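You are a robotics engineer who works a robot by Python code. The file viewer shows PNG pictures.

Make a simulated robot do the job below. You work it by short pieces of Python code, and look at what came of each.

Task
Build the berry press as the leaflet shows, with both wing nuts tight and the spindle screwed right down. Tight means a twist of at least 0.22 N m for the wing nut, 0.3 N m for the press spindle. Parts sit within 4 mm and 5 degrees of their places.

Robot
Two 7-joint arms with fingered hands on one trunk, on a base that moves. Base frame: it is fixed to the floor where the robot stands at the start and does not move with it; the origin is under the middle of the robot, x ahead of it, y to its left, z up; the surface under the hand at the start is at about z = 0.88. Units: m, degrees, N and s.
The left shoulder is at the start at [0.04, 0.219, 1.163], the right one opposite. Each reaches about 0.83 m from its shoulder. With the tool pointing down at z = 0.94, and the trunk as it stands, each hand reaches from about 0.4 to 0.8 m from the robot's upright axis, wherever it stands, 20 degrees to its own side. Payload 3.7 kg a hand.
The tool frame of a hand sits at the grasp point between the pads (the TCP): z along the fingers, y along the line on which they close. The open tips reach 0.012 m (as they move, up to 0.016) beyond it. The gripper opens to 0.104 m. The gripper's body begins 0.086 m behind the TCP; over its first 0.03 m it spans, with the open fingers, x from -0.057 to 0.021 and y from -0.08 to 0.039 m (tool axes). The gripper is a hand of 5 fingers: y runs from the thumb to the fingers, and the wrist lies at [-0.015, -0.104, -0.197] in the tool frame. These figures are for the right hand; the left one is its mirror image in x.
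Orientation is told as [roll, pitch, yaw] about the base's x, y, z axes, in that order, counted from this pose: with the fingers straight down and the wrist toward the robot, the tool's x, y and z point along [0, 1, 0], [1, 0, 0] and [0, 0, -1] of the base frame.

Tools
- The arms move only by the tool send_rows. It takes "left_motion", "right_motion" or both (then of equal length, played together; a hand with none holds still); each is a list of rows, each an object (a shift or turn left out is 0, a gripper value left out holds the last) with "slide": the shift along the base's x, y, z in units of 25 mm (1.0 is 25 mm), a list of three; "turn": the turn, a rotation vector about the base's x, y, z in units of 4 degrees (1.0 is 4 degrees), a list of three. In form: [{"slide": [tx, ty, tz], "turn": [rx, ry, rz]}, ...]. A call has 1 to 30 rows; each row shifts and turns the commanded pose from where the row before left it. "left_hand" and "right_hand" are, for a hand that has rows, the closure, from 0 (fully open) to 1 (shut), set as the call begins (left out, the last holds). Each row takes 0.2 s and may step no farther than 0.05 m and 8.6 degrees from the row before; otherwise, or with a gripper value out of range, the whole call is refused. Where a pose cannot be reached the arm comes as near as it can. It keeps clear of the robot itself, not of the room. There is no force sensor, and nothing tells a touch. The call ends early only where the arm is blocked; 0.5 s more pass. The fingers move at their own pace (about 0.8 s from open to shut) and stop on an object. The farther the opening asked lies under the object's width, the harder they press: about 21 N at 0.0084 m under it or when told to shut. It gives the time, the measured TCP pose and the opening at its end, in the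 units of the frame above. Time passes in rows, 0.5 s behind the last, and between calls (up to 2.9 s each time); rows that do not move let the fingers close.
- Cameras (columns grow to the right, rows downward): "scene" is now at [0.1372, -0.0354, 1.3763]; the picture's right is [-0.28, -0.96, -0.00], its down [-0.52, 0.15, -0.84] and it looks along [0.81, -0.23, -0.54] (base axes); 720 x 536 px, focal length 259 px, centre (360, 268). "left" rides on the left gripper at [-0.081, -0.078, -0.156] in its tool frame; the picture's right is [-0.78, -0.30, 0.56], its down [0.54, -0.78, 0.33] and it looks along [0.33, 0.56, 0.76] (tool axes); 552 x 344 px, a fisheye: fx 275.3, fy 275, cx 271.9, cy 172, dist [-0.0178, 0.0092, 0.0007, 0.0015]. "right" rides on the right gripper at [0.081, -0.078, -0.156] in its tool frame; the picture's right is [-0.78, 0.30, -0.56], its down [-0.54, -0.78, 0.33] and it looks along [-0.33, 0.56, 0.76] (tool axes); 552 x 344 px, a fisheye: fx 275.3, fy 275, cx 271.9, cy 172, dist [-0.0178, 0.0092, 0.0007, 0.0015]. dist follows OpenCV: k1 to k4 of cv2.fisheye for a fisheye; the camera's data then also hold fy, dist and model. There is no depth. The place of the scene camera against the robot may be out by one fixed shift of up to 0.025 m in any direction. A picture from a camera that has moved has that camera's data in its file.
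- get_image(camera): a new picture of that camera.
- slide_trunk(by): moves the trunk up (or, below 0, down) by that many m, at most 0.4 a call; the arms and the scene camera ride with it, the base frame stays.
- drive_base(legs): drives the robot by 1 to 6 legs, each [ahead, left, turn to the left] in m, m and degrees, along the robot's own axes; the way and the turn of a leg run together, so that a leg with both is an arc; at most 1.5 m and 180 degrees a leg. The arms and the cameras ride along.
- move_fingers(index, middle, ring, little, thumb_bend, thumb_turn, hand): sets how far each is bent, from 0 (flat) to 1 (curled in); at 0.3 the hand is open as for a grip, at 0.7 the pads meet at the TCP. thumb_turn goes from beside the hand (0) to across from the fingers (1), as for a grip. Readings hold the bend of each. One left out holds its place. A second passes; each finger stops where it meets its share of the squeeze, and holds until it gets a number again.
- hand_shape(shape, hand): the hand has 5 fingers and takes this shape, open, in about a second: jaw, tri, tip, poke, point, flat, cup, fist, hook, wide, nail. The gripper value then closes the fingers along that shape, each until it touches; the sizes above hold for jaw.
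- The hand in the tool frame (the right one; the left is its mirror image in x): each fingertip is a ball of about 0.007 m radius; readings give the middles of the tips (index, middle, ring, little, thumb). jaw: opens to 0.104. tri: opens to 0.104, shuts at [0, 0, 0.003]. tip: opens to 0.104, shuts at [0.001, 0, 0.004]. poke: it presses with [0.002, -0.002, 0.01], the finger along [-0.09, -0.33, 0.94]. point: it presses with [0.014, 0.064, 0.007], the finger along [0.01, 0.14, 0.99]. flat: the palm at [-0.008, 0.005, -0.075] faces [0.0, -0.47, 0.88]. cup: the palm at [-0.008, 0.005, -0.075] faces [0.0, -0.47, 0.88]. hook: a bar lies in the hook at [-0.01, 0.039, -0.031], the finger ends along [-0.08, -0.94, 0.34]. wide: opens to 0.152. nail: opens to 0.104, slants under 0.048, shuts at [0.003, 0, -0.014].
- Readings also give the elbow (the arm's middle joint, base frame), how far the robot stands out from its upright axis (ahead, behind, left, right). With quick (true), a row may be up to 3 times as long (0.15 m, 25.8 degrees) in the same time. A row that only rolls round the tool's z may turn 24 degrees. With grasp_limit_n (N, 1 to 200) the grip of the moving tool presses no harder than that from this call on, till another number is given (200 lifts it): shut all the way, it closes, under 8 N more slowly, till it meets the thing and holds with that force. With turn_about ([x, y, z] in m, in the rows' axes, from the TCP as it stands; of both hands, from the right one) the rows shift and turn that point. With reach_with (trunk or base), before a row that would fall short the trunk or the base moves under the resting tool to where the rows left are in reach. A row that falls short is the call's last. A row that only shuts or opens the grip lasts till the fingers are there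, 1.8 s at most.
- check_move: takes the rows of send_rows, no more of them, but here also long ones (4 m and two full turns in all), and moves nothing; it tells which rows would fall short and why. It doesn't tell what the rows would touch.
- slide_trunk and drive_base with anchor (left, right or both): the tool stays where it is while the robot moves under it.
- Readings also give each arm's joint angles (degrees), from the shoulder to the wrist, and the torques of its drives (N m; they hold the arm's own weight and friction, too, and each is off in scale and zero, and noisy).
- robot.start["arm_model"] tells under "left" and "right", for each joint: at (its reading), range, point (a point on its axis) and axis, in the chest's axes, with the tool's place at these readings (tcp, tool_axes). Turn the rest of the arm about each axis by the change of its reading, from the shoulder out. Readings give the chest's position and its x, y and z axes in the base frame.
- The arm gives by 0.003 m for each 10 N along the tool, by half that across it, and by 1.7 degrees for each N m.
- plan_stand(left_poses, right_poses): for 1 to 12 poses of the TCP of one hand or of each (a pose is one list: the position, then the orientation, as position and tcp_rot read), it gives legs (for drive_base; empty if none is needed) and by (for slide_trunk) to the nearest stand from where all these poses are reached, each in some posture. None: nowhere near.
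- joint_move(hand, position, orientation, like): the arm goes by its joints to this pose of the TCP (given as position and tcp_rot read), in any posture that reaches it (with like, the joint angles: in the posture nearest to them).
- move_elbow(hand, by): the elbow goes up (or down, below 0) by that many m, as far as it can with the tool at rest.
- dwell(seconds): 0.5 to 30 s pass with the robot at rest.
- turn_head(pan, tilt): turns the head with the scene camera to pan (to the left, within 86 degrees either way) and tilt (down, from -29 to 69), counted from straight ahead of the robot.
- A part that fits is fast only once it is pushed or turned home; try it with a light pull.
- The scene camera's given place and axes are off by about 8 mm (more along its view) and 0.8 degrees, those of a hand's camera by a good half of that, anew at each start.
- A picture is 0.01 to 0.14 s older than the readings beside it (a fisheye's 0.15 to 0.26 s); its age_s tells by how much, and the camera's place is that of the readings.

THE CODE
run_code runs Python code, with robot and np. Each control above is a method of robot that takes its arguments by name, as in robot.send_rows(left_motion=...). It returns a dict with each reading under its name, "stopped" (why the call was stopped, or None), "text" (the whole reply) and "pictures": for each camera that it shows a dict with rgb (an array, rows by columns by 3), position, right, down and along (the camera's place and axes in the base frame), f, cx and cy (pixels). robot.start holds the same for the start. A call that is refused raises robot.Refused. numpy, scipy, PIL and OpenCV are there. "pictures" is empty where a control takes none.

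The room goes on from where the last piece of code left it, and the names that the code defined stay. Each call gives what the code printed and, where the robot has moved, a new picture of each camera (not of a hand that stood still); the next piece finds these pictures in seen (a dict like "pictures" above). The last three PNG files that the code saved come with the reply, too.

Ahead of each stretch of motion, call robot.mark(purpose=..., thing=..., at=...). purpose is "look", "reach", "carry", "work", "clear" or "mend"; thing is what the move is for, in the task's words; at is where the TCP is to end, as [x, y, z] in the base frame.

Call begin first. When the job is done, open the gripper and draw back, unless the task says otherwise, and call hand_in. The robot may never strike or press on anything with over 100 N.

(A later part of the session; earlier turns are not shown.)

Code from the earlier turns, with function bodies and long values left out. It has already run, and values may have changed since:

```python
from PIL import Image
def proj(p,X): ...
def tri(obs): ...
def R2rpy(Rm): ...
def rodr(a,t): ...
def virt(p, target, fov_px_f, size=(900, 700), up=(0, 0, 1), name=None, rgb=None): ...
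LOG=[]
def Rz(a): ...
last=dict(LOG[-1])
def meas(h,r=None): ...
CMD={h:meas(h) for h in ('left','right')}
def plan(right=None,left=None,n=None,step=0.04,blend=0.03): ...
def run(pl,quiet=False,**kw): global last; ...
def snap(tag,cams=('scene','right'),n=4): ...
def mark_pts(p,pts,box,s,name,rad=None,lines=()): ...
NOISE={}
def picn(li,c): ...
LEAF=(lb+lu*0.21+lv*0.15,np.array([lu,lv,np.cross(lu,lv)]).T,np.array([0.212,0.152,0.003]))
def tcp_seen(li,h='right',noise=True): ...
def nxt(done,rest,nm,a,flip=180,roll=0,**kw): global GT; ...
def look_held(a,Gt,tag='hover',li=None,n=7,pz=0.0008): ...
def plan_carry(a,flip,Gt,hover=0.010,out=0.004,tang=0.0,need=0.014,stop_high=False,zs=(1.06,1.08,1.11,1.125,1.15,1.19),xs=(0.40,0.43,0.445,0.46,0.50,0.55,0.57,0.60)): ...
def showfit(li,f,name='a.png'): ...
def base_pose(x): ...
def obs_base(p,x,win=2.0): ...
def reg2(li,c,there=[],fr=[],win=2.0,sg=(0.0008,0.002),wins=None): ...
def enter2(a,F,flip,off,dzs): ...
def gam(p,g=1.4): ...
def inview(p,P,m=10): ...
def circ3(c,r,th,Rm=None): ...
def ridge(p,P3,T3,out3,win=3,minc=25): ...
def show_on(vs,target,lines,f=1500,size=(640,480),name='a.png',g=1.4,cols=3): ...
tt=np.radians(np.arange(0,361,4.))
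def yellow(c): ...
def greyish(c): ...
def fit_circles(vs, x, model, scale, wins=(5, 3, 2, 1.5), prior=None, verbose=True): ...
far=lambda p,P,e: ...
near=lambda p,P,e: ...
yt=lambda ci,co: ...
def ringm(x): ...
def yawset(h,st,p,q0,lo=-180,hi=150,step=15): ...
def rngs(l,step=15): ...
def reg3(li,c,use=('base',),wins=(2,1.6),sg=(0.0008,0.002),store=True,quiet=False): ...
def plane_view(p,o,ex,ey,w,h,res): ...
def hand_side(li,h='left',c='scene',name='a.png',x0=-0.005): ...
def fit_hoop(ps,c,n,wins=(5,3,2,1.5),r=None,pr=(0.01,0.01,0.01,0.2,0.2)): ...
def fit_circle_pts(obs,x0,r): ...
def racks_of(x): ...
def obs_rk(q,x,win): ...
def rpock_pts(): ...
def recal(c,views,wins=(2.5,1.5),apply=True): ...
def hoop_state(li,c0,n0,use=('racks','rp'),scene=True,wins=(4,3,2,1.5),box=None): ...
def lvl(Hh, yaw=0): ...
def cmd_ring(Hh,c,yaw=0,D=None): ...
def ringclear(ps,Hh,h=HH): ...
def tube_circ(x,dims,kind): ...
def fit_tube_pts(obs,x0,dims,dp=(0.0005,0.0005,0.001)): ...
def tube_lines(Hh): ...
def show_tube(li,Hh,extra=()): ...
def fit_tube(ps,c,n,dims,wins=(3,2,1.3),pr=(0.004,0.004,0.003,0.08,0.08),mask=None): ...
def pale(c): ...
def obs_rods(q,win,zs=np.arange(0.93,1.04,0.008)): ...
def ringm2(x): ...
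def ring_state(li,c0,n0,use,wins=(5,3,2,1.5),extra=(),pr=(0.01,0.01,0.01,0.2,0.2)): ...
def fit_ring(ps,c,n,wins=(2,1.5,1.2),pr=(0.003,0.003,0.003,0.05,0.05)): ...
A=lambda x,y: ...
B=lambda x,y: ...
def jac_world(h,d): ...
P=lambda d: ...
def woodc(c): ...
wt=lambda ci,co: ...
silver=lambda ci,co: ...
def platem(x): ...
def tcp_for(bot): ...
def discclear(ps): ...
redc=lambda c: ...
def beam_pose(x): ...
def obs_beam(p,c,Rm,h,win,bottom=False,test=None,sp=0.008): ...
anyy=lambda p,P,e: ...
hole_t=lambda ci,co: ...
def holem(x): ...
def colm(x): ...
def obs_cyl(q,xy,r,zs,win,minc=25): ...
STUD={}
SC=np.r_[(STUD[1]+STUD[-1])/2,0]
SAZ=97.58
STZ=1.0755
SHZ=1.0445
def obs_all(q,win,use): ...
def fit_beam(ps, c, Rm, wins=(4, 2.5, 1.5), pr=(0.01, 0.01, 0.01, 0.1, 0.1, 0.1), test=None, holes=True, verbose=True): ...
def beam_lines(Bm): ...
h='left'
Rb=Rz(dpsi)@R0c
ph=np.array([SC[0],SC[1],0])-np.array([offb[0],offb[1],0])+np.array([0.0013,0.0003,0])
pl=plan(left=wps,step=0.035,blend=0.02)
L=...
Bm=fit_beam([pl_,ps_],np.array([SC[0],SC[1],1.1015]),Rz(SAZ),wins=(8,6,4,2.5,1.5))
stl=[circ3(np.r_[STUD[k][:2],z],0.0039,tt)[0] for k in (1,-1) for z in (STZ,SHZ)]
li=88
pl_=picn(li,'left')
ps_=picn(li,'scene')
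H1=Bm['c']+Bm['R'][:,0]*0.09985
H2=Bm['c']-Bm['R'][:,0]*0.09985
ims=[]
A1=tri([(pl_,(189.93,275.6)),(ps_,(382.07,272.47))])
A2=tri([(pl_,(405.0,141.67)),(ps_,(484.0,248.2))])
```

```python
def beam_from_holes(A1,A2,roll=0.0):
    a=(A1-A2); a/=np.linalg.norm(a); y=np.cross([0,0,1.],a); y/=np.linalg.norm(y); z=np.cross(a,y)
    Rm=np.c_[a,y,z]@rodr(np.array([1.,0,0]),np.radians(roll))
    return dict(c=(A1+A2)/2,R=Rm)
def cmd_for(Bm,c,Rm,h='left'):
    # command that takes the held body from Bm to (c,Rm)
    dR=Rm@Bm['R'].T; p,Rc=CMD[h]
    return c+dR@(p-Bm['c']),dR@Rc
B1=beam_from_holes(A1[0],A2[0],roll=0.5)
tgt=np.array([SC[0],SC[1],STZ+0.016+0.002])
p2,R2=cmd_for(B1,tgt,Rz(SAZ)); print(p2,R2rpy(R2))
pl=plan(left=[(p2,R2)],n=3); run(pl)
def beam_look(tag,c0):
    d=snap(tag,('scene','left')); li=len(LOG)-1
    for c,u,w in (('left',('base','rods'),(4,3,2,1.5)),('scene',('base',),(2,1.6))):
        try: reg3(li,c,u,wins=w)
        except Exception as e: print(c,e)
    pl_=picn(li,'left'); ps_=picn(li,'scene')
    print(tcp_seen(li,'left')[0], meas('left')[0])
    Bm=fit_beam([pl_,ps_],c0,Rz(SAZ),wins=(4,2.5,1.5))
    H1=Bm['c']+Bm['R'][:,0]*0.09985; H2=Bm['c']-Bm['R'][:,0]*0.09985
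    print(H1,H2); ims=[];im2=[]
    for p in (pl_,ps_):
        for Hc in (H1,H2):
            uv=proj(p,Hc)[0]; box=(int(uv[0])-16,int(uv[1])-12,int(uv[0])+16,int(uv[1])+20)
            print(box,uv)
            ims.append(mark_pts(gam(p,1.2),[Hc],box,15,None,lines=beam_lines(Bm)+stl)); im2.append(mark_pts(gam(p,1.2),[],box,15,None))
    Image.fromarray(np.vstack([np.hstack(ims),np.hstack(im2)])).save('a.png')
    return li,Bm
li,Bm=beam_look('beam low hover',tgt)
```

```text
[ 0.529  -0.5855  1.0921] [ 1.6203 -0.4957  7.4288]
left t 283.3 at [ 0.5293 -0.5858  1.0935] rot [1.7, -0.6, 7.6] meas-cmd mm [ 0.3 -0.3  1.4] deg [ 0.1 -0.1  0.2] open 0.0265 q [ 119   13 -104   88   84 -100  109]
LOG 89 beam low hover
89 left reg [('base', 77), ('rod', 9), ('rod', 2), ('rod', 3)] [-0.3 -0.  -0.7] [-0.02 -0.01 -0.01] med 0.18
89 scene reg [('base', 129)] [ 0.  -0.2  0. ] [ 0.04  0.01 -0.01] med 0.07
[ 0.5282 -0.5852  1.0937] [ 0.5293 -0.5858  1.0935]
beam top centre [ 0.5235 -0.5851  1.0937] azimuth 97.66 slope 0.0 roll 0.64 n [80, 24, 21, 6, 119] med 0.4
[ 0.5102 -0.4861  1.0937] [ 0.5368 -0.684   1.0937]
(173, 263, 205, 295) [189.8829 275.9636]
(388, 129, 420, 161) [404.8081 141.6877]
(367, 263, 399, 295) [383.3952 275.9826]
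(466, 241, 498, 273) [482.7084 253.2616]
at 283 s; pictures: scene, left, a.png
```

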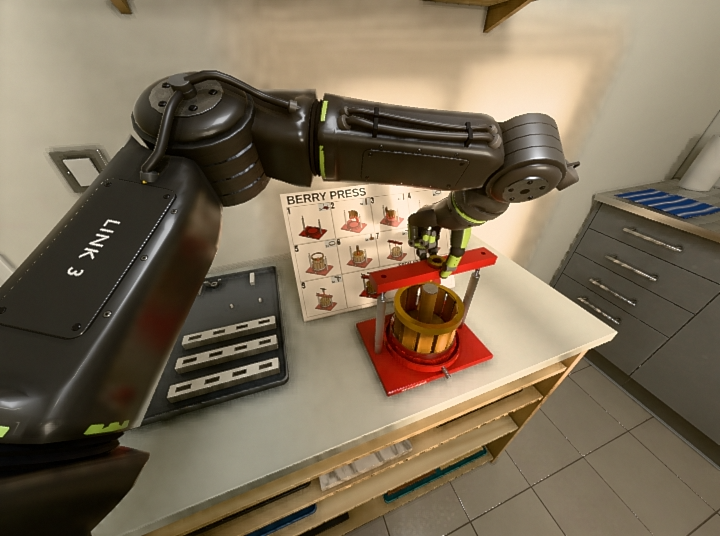

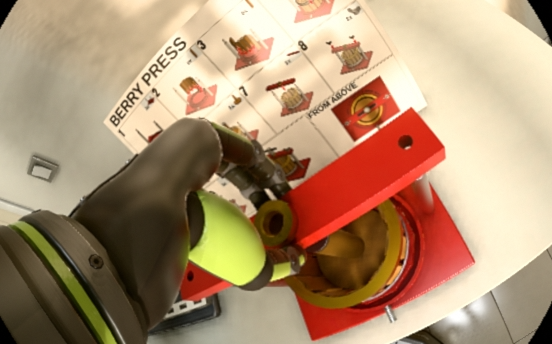

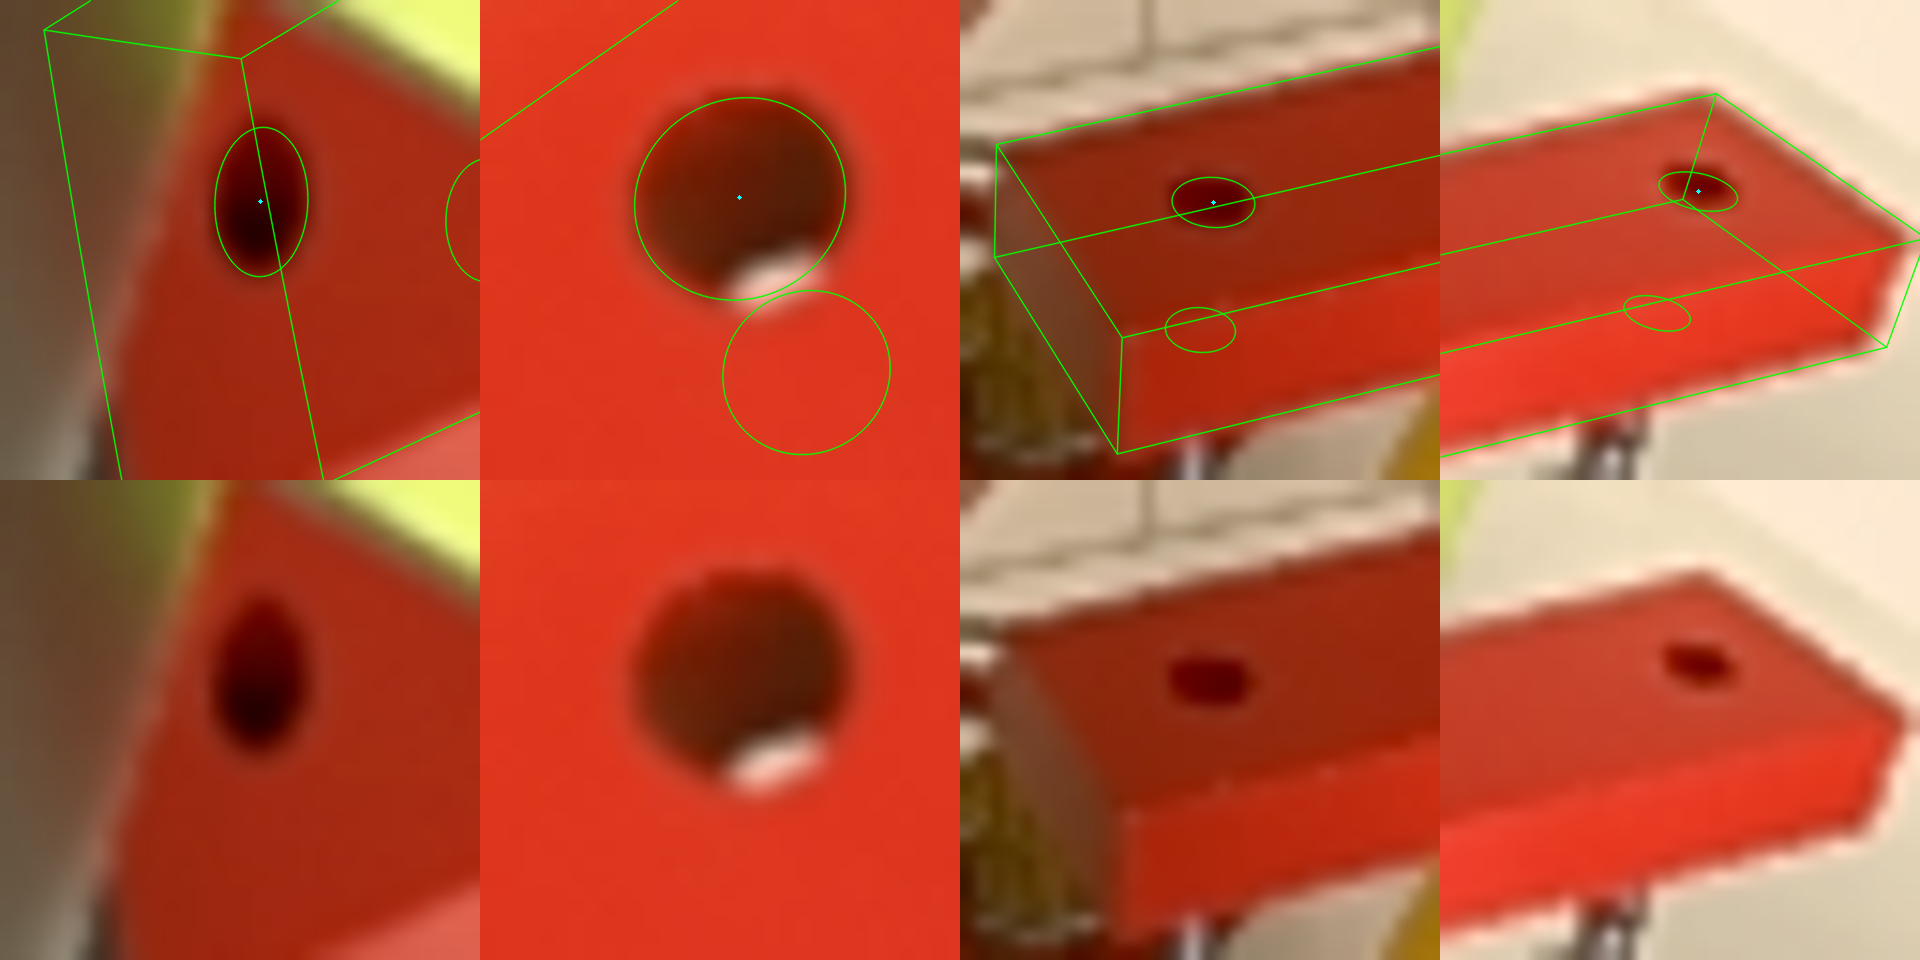

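```python
p,Rc=CMD['left']
tq0=np.array(last['left_joint torques'])
L=[(p+[0.0001,0.0002,-dz],Rc) for dz in (0.002,0.0045,0.0075,0.011)]
run({'left':L}); print(np.array(last['left_joint torques'])-tq0,[last[h+'_fingertips'][i] for i in (0,1,4)])
li,Bm=beam_look('beam entering',tgt-[0,0,0.011])
```

```text
left t 284.3 at [ 0.5274 -0.5857  1.0831] rot [1.7, -0.6, 7.7] meas-cmd mm [-1.7 -0.4  2. ] deg [ 0.1 -0.1  0.3] open 0.0264 q [ 118   13 -105   88   83  -99  110]
[ 0.02 -0.6   0.86  0.07  0.1   0.09 -0.02] [[-0.0097, 0.0178, 0.0041], [0.0085, 0.0177, 0.0038], [-0.0001, -0.0271, 0.0033]]
LOG 90 beam entering
90 left reg [('base', 77), ('rod', 9), ('rod', 1), ('rod', 3)] [-0.3 -0.4 -0.8] [ 0.02 -0.01  0.02] med 0.24
90 scene reg [('base', 130)] [ 0.  -0.2  0.1] [ 0.05  0.   -0.01] med 0.05
[ 0.5273 -0.5855  1.0834] [ 0.5274 -0.5857  1.0831]
beam top centre [ 0.5225 -0.5853  1.0838] azimuth 97.33 slope -0.2 roll 0.91 n [86, 24, 24, 6, 120] med 0.42
[ 0.5097 -0.4862  1.0834] [ 0.5352 -0.6843  1.0841]
(173, 263, 205, 295) [189.582  275.3226]
(389, 130, 421, 162) [405.3676 142.441 ]
(367, 269, 399, 301) [383.3311 281.0385]
(466, 246, 498, 278) [482.0117 258.0534]
at 284 s; pictures: scene, left, a.png
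```

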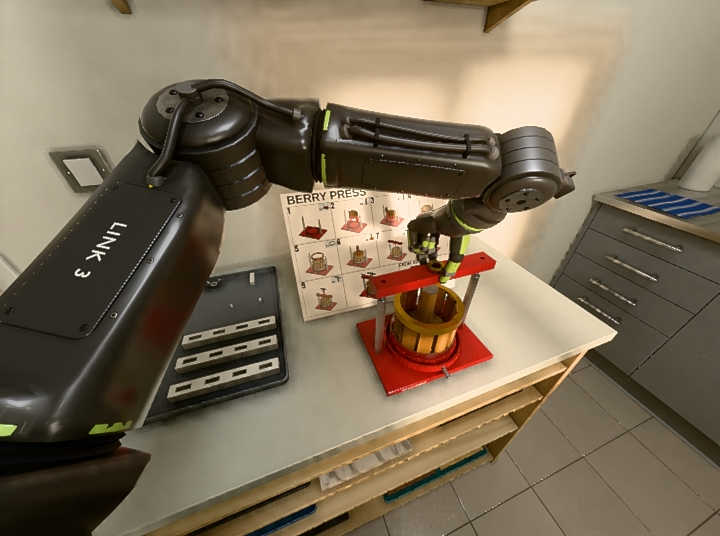

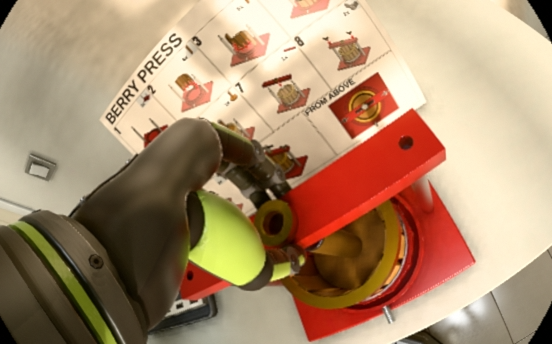

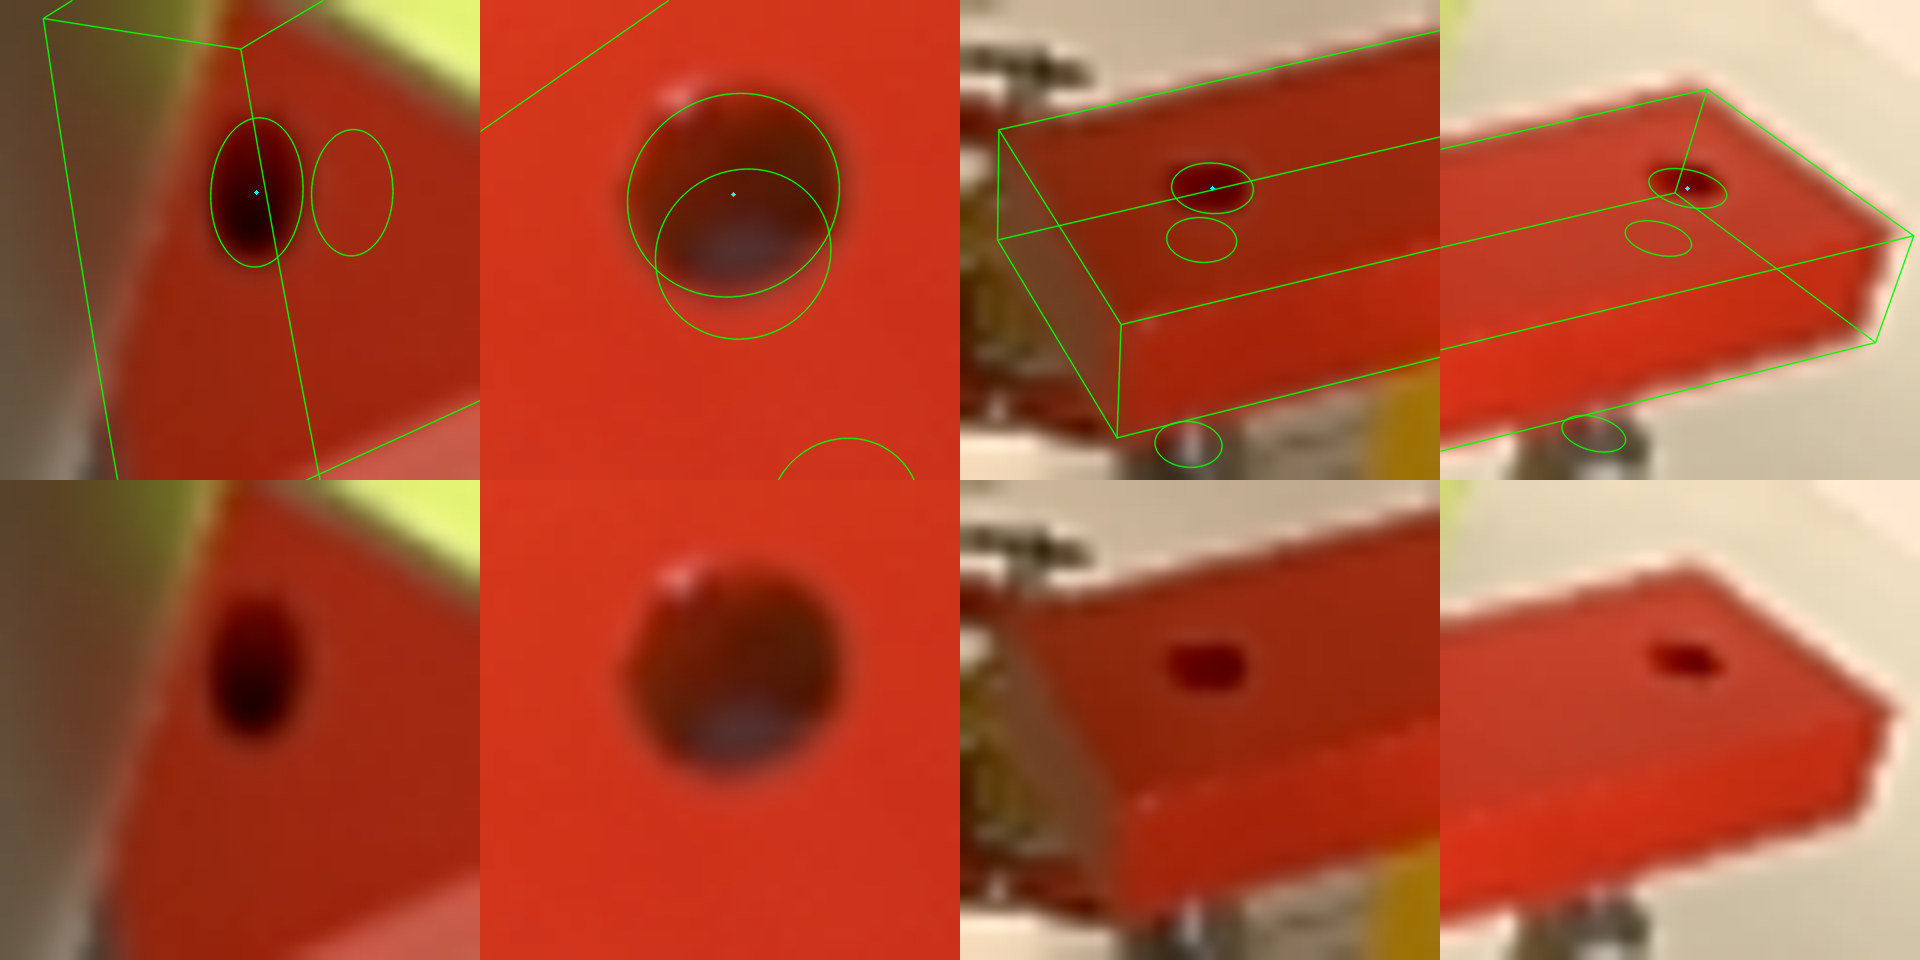

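```python
p,Rc=CMD['left']
tq0=np.array(last['left_joint torques'])
L=[(p+[0.0005*min(1,dz/0.008),0.0002,-dz],Rc) for dz in (0.004,0.009,0.014,0.019,0.0225,0.0245)]
run({'left':L}); print(np.array(last['left_joint torques'])-tq0,[last[h+'_fingertips'][i] for i in (0,1,4)])
li,Bm=beam_look('beam seated',np.array([SC[0],SC[1],SHZ+0.016]))
```

```text
left t 285.7 at [ 0.5281 -0.5846  1.0603] rot [1.6, -0.8, 7.6] meas-cmd mm [-1.5  0.5  3.7] deg [ 0.  -0.3  0.2] open 0.0264 q [ 116   13 -107   90   82  -97  113]
[-3.72 -1.62 -1.43 -0.2   0.6   0.12 -0.09] [[-0.0097, 0.0178, 0.0041], [0.0085, 0.0177, 0.0038], [-0.0001, -0.0271, 0.0033]]
LOG 91 beam seated
91 left reg [('base', 71), ('rod', 5), ('rod', 1)] [-1.4  0.2  0.5] [ 0.02 -0.17  0.1 ] med 0.13
91 scene reg [('base', 133)] [ 0.  -0.2  0. ] [ 0.04 -0.   -0.02] med 0.07
[ 0.5271 -0.5846  1.0624] [ 0.5281 -0.5846  1.0603]
beam top centre [ 0.5224 -0.584   1.0621] azimuth 97.12 slope -0.29 roll -1.48 n [76, 4, 6, 114] med 0.26
[ 0.51   -0.485   1.0616] [ 0.5348 -0.6831  1.0626]
(174, 262, 206, 294) [190.0446 274.9328]
(389, 131, 421, 163) [405.3299 143.4011]
(365, 278, 397, 310) [381.9138 290.7629]
(462, 255, 494, 287) [478.3913 267.47  ]
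at 286 s; pictures: scene, left, a.png
```

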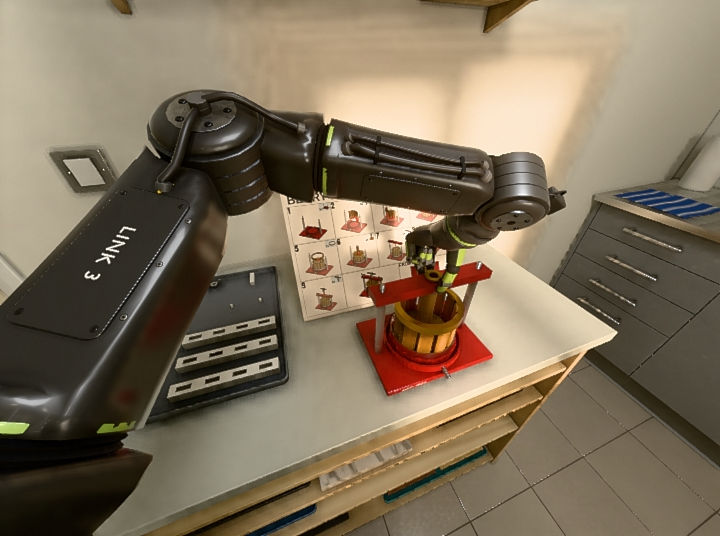

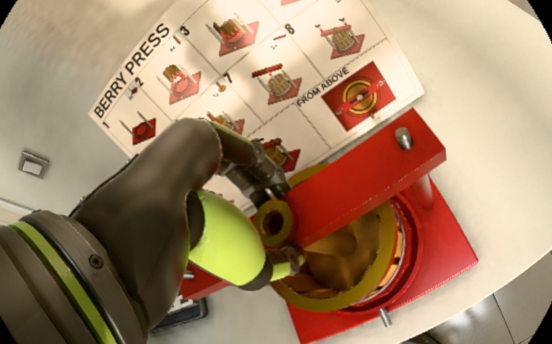

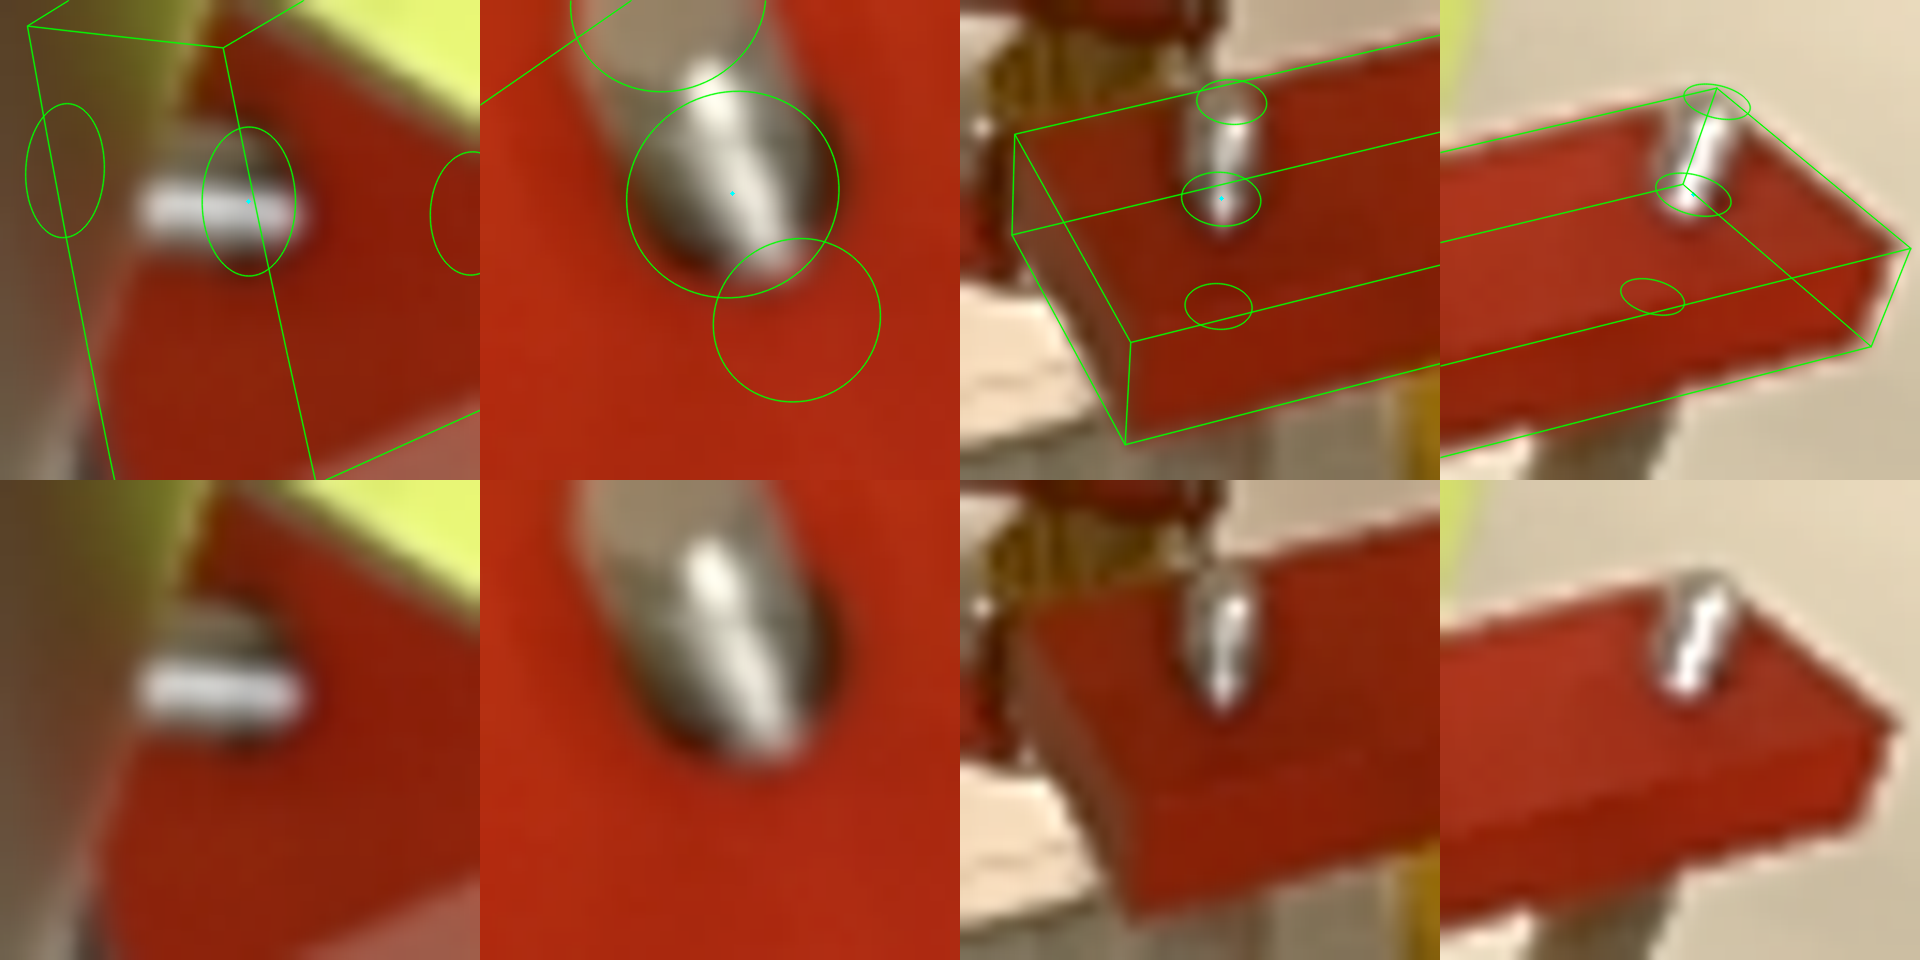

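```python
def best_views(X,n=8,lo=0):
    out=[]
    for li in range(lo,len(LOG)):
        for c in LOG[li]['pics']:
            try: p=picn(li,c)
            except Exception: continue
            d=np.array(X)-p['position']
            if d@p['along']<0.03: continue
            uv=proj(p,np.array(X))[0]; H,W=p['rgb'].shape[:2]
            if 10<uv[0]<W-10 and 10<uv[1]<H-10: out.append((round(float(np.linalg.norm(d)),3),li,c,np.round(uv).astype(int).tolist(),round(float(np.degrees(np.arcsin(-d[2]/np.linalg.norm(d))))),round(float(np.degrees(np.arctan2(d[1],d[0])))),(li,c) in NOISE))
    return sorted(out)[:n]
NF=np.array([0.824,-0.098,0.892]); NN=np.array([0.634,0.162,0.892]); SP=np.array([0.502,-0.031,0.94])
for X in (NF,NN,SP):
    print(X)
    for v in best_views(X,14): print('  ',v)
```

```text
[ 0.824 -0.098  0.892]
   (0.269, 66, 'left', [188, 197], 40, 24, True)
   (0.269, 68, 'left', [188, 199], 39, 25, True)
   (0.27, 65, 'left', [192, 198], 40, 24, True)
   (0.287, 67, 'left', [207, 206], 44, 24, True)
   (0.288, 69, 'left', [209, 208], 44, 25, True)
   (0.293, 85, 'left', [176, 209], 34, -34, True)
   (0.302, 86, 'left', [173, 194], 33, -37, True)
   (0.337, 87, 'left', [211, 207], 41, -37, True)
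   (0.342, 81, 'left', [378, 75], 49, -36, True)
   (0.366, 11, 'right', [234, 69], 41, 5, True)
   (0.369, 14, 'right', [264, 89], 41, -4, True)
   (0.372, 4, 'right', [206, 45], 40, 15, True)
   (0.374, 3, 'right', [207, 47], 41, 15, True)
   (0.382, 29, 'right', [292, 111], 39, -13, True)
[0.634 0.162 0.892]
   (0.272, 74, 'left', [178, 271], 43, 44, True)
   (0.284, 75, 'left', [188, 276], 45, 45, True)
   (0.324, 29, 'right', [38, 64], 49, 63, True)
   (0.35, 57, 'right', [74, 32], 44, 52, True)
   (0.351, 14, 'right', [10, 43], 43, 69, True)
   (0.376, 50, 'right', [51, 16], 40, 58, True)
   (0.446, 0, 'left', [262, 229], 53, 50, True)
   (0.498, 2, 'left', [290, 206], 57, 8, True)
   (0.515, 37, 'right', [97, 89], 30, 64, True)
   (0.554, 25, 'right', [82, 87], 28, 67, True)
   (0.578, 1, 'left', [181, 282], 38, 77, True)
   (0.709, 0, 'scene', [222, 341], 42, 21, True)
   (0.786, 2, 'scene', [108, 369], 37, 47, True)
   (0.786, 4, 'scene', [108, 369], 37, 47, False)
[ 0.502 -0.031  0.94 ]
   (0.148, 74, 'left', [463, 189], 68, -79, True)
   (0.161, 75, 'left', [456, 205], 71, -79, True)
   (0.187, 86, 'left', [523, 17], 38, -144, True)
   (0.195, 57, 'right', [117, 235], 83, 14, True)
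   (0.198, 29, 'right', [83, 310], 80, -177, True)
   (0.202, 50, 'right', [64, 198], 74, 70, True)
   (0.203, 14, 'right', [19, 273], 72, 133, True)
   (0.212, 53, 'right', [159, 167], 67, 8, True)
   (0.218, 45, 'right', [109, 132], 63, 37, True)
   (0.229, 87, 'left', [514, 78], 50, -144, True)
   (0.303, 37, 'right', [102, 170], 45, 73, True)
   (0.311, 0, 'left', [410, 243], 82, 16, True)
   (0.339, 25, 'right', [76, 158], 39, 77, True)
   (0.423, 2, 'left', [402, 128], 61, -48, True)
at 286 s; pictures: none, as the robot has not moved
```

```python
VF=[(66,'left'),(69,'left'),(87,'left'),(81,'left'),(11,'right'),(29,'right'),(91,'scene'),(2,'scene')]
VN=[(74,'left'),(75,'left'),(29,'right'),(57,'right'),(14,'right'),(0,'left'),(2,'left'),(87,'scene')]
show_on(VF,NF,[],f=2200,size=(480,400),name='a.png',cols=4)
show_on(VN,NN,[],f=2200,size=(480,400),name='b.png',cols=4)
```

```text
at 286 s; pictures: a.png, b.png
```

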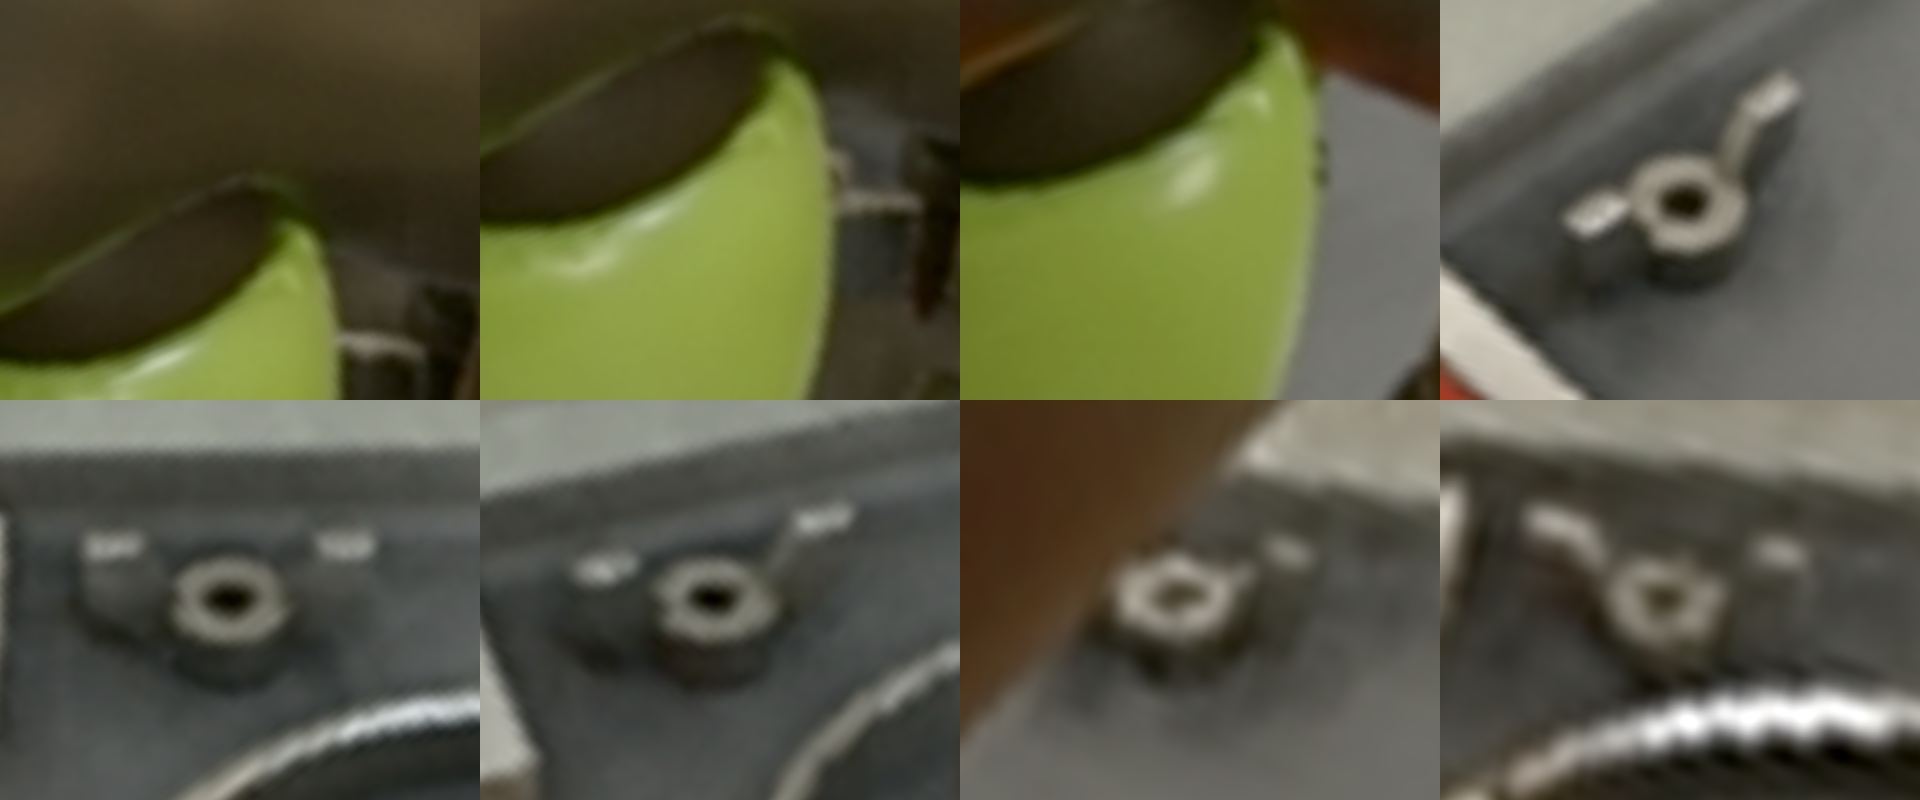

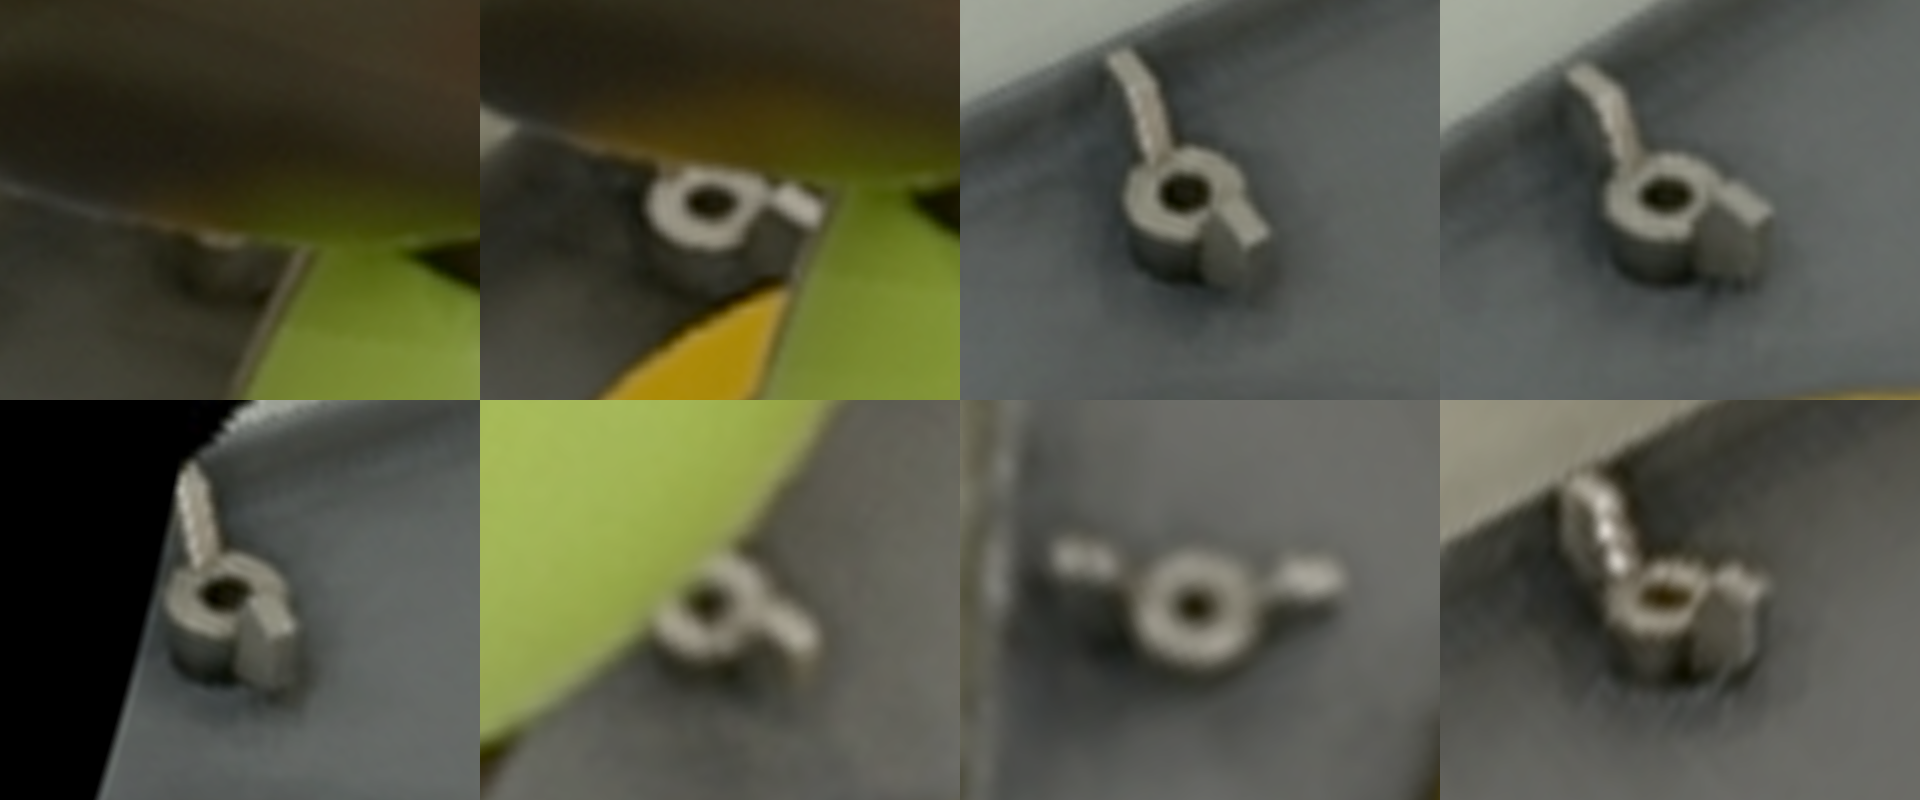

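```python
def vcam(k,target,f=2200,size=(480,400)):
    p=picn(*k); d=np.linalg.norm(np.array(target)-p['position']); return virt(p,target,f*d/0.33,size)
qf={k:vcam(k,NF) for k in VF}; qn={k:vcam(k,NN) for k in VN}
F={'h':{(81,'left'):(246,201),(11,'right'):(232,198),(29,'right'):(234,197),(2,'scene'):(225,202),(91,'scene'):(218,195)},
   'l':{(81,'left'):(157,213),(11,'right'):(114,146),(29,'right'):(124,168),(2,'scene'):(120,122)},
   'r':{(81,'left'):(330,98),(11,'right'):(346,145),(29,'right'):(342,119),(2,'scene'):(340,151),(91,'scene'):(327,152)}}
N={'h':{(29,'right'):(226,191),(57,'right'):(226,195),(2,'left'):(235,206),(75,'left'):(230,202),(87,'scene'):(225,196),(14,'right'):(226,193)},
   'l':{(29,'right'):(170,65),(57,'right'):(150,77),(2,'left'):(123,158)},
   'r':{(29,'right'):(283,218),(57,'right'):(304,202),(2,'left'):(350,177),(75,'left'):(318,203),(87,'scene'):(297,180),(14,'right'):(273,215)}}
NUT={}
for nm,D,Q in (('far',F,qf),('near',N,qn)):
    o={}
    for k in D:
        X,res=tri([(Q[v],np.array(uv,float)) for v,uv in D[k].items()]); o[k]=X; print(nm,k,np.round(X,4),[tuple(np.round(r/6.67,1)) for r in res])
    d=o['l']-o['r']; print('  span between wing-top centres',np.linalg.norm(d),'az',np.degrees(np.arctan2(d[1],d[0])),'mid',(o['l']+o['r'])/2)
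    NUT[nm]=o
```

```text
far h [ 0.8207 -0.0967  0.8948] [(np.float64(-0.0), np.float64(0.6)), (np.float64(-0.4), np.float64(0.3)), (np.float64(0.4), np.float64(0.5)), (np.float64(-0.0), np.float64(-1.0)), (np.float64(0.7), np.float64(-0.2))]
far l [ 0.8199 -0.0802  0.9048] [(np.float64(-0.3), np.float64(0.1)), (np.float64(0.2), np.float64(-0.2)), (np.float64(0.3), np.float64(-0.1)), (np.float64(-0.4), np.float64(0.2))]
far r [ 0.8226 -0.1134  0.9055] [(np.float64(-0.0), np.float64(0.2)), (np.float64(-0.2), np.float64(-0.3)), (np.float64(0.3), np.float64(0.1)), (np.float64(-0.6), np.float64(-0.1)), (np.float64(0.7), np.float64(0.0))]
  span between wing-top centres 0.033366670564274954 az 94.55512168212277 mid [ 0.8212 -0.0968  0.9052]
near h [0.6319 0.1626 0.8935] [(np.float64(-0.0), np.float64(0.7)), (np.float64(0.1), np.float64(0.2)), (np.float64(-0.1), np.float64(-0.1)), (np.float64(-0.4), np.float64(-0.6)), (np.float64(0.3), np.float64(-0.2)), (np.float64(-0.1), np.float64(0.1))]
near l [0.6302 0.1788 0.9066] [(np.float64(-0.5), np.float64(0.4)), (np.float64(0.1), np.float64(0.2)), (np.float64(-0.1), np.float64(-0.8))]
near r [0.6325 0.1456 0.9045] [(np.float64(-0.0), np.float64(0.7)), (np.float64(-0.2), np.float64(0.3)), (np.float64(-0.1), np.float64(-0.4)), (np.float64(-0.5), np.float64(-0.3)), (np.float64(0.9), np.float64(0.1)), (np.float64(-0.4), np.float64(-0.4))]
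  span between wing-top centres 0.03334161625614874 az 93.89059806947395 mid [0.6314 0.1622 0.9056]
at 286 s; pictures: none, as the robot has not moved
```

```python
p=picn(88,'left')
print(LEAF if 'LEAF' in globals() else None)
im=Image.fromarray(p['rgb']).crop((170,0,430,200)).rotate(-33,Image.BICUBIC,expand=True)
im=im.resize((im.width*4,im.height*4),Image.BICUBIC); im.save('a.png')
```

```text
(array([ 0.7316, -0.5394,  1.0144]), array([[ 0.093 ,  0.4808, -0.8719],
       [-0.9957,  0.0449, -0.0814],
       [ 0.    ,  0.8757,  0.4829]]), array([0.212, 0.152, 0.003]))
at 286 s; pictures: a.png
```

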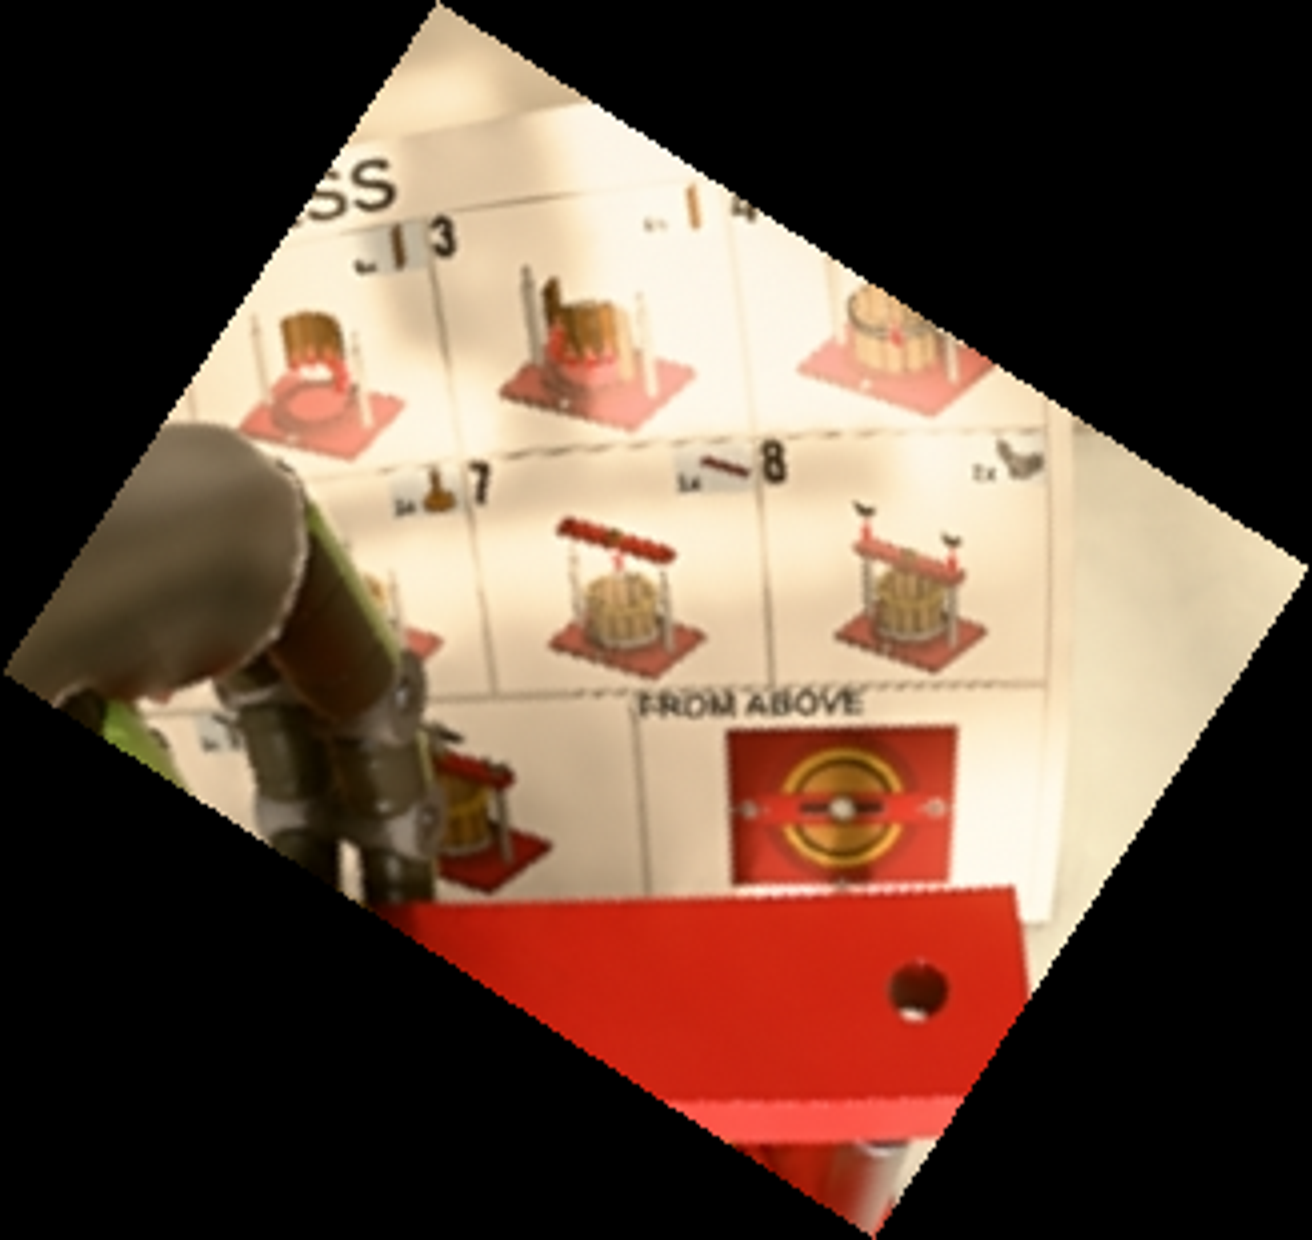

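```python
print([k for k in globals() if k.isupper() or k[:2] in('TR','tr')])
def nut_lines(c,az,Rm=None):
    Rm=Rz(az) if Rm is None else Rm; c=np.array(c,float)   # c: centre of the nut's underside
    L=[circ3(c+Rm@[0,0,z],r,tt,Rm)[0] for z,r in ((0,0.009),(0.010,0.009),(0.010,0.004))]
    for s in (1,-1):
        for y in (0.002,-0.002):
            L.append(c+np.array([[s*0.0088,y,0.010],[s*0.0125,y,0.020],[s*0.021,y,0.020],[s*0.021,y,0.009],[s*0.0088,y,0.001]])@Rm.T)
    return L
NFc=np.array([0.8210,-0.0968,0.885]); NNc=np.array([0.6316,0.1624,0.885])
show_on([(81,'left'),(11,'right'),(29,'right'),(14,'right'),(87,'scene'),(2,'scene')],NFc+[0,0,0.01],nut_lines(NFc,94.5),f=1700,size=(640,480),name='a.png',cols=3)
show_on([(29,'right'),(57,'right'),(14,'right'),(2,'left'),(87,'scene'),(0,'scene')],NNc+[0,0,0.01],nut_lines(NNc,94),f=1700,size=(640,480),name='b.png',cols=3)
```

```text
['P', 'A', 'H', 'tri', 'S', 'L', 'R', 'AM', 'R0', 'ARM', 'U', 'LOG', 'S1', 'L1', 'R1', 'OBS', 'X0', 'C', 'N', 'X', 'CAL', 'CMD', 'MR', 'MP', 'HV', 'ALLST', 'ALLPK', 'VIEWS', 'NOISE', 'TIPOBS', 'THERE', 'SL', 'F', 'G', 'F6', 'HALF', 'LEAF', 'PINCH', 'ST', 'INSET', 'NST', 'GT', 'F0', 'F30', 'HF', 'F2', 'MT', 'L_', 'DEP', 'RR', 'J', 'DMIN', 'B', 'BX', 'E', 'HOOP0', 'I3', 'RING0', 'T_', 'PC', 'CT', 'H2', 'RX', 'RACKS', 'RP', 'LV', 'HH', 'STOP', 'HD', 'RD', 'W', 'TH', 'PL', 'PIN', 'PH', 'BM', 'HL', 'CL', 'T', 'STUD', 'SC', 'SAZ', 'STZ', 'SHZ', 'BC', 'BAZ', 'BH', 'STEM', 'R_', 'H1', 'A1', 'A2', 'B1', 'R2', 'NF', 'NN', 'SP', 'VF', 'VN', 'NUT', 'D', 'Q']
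at 286 s; pictures: a.png, b.png
```

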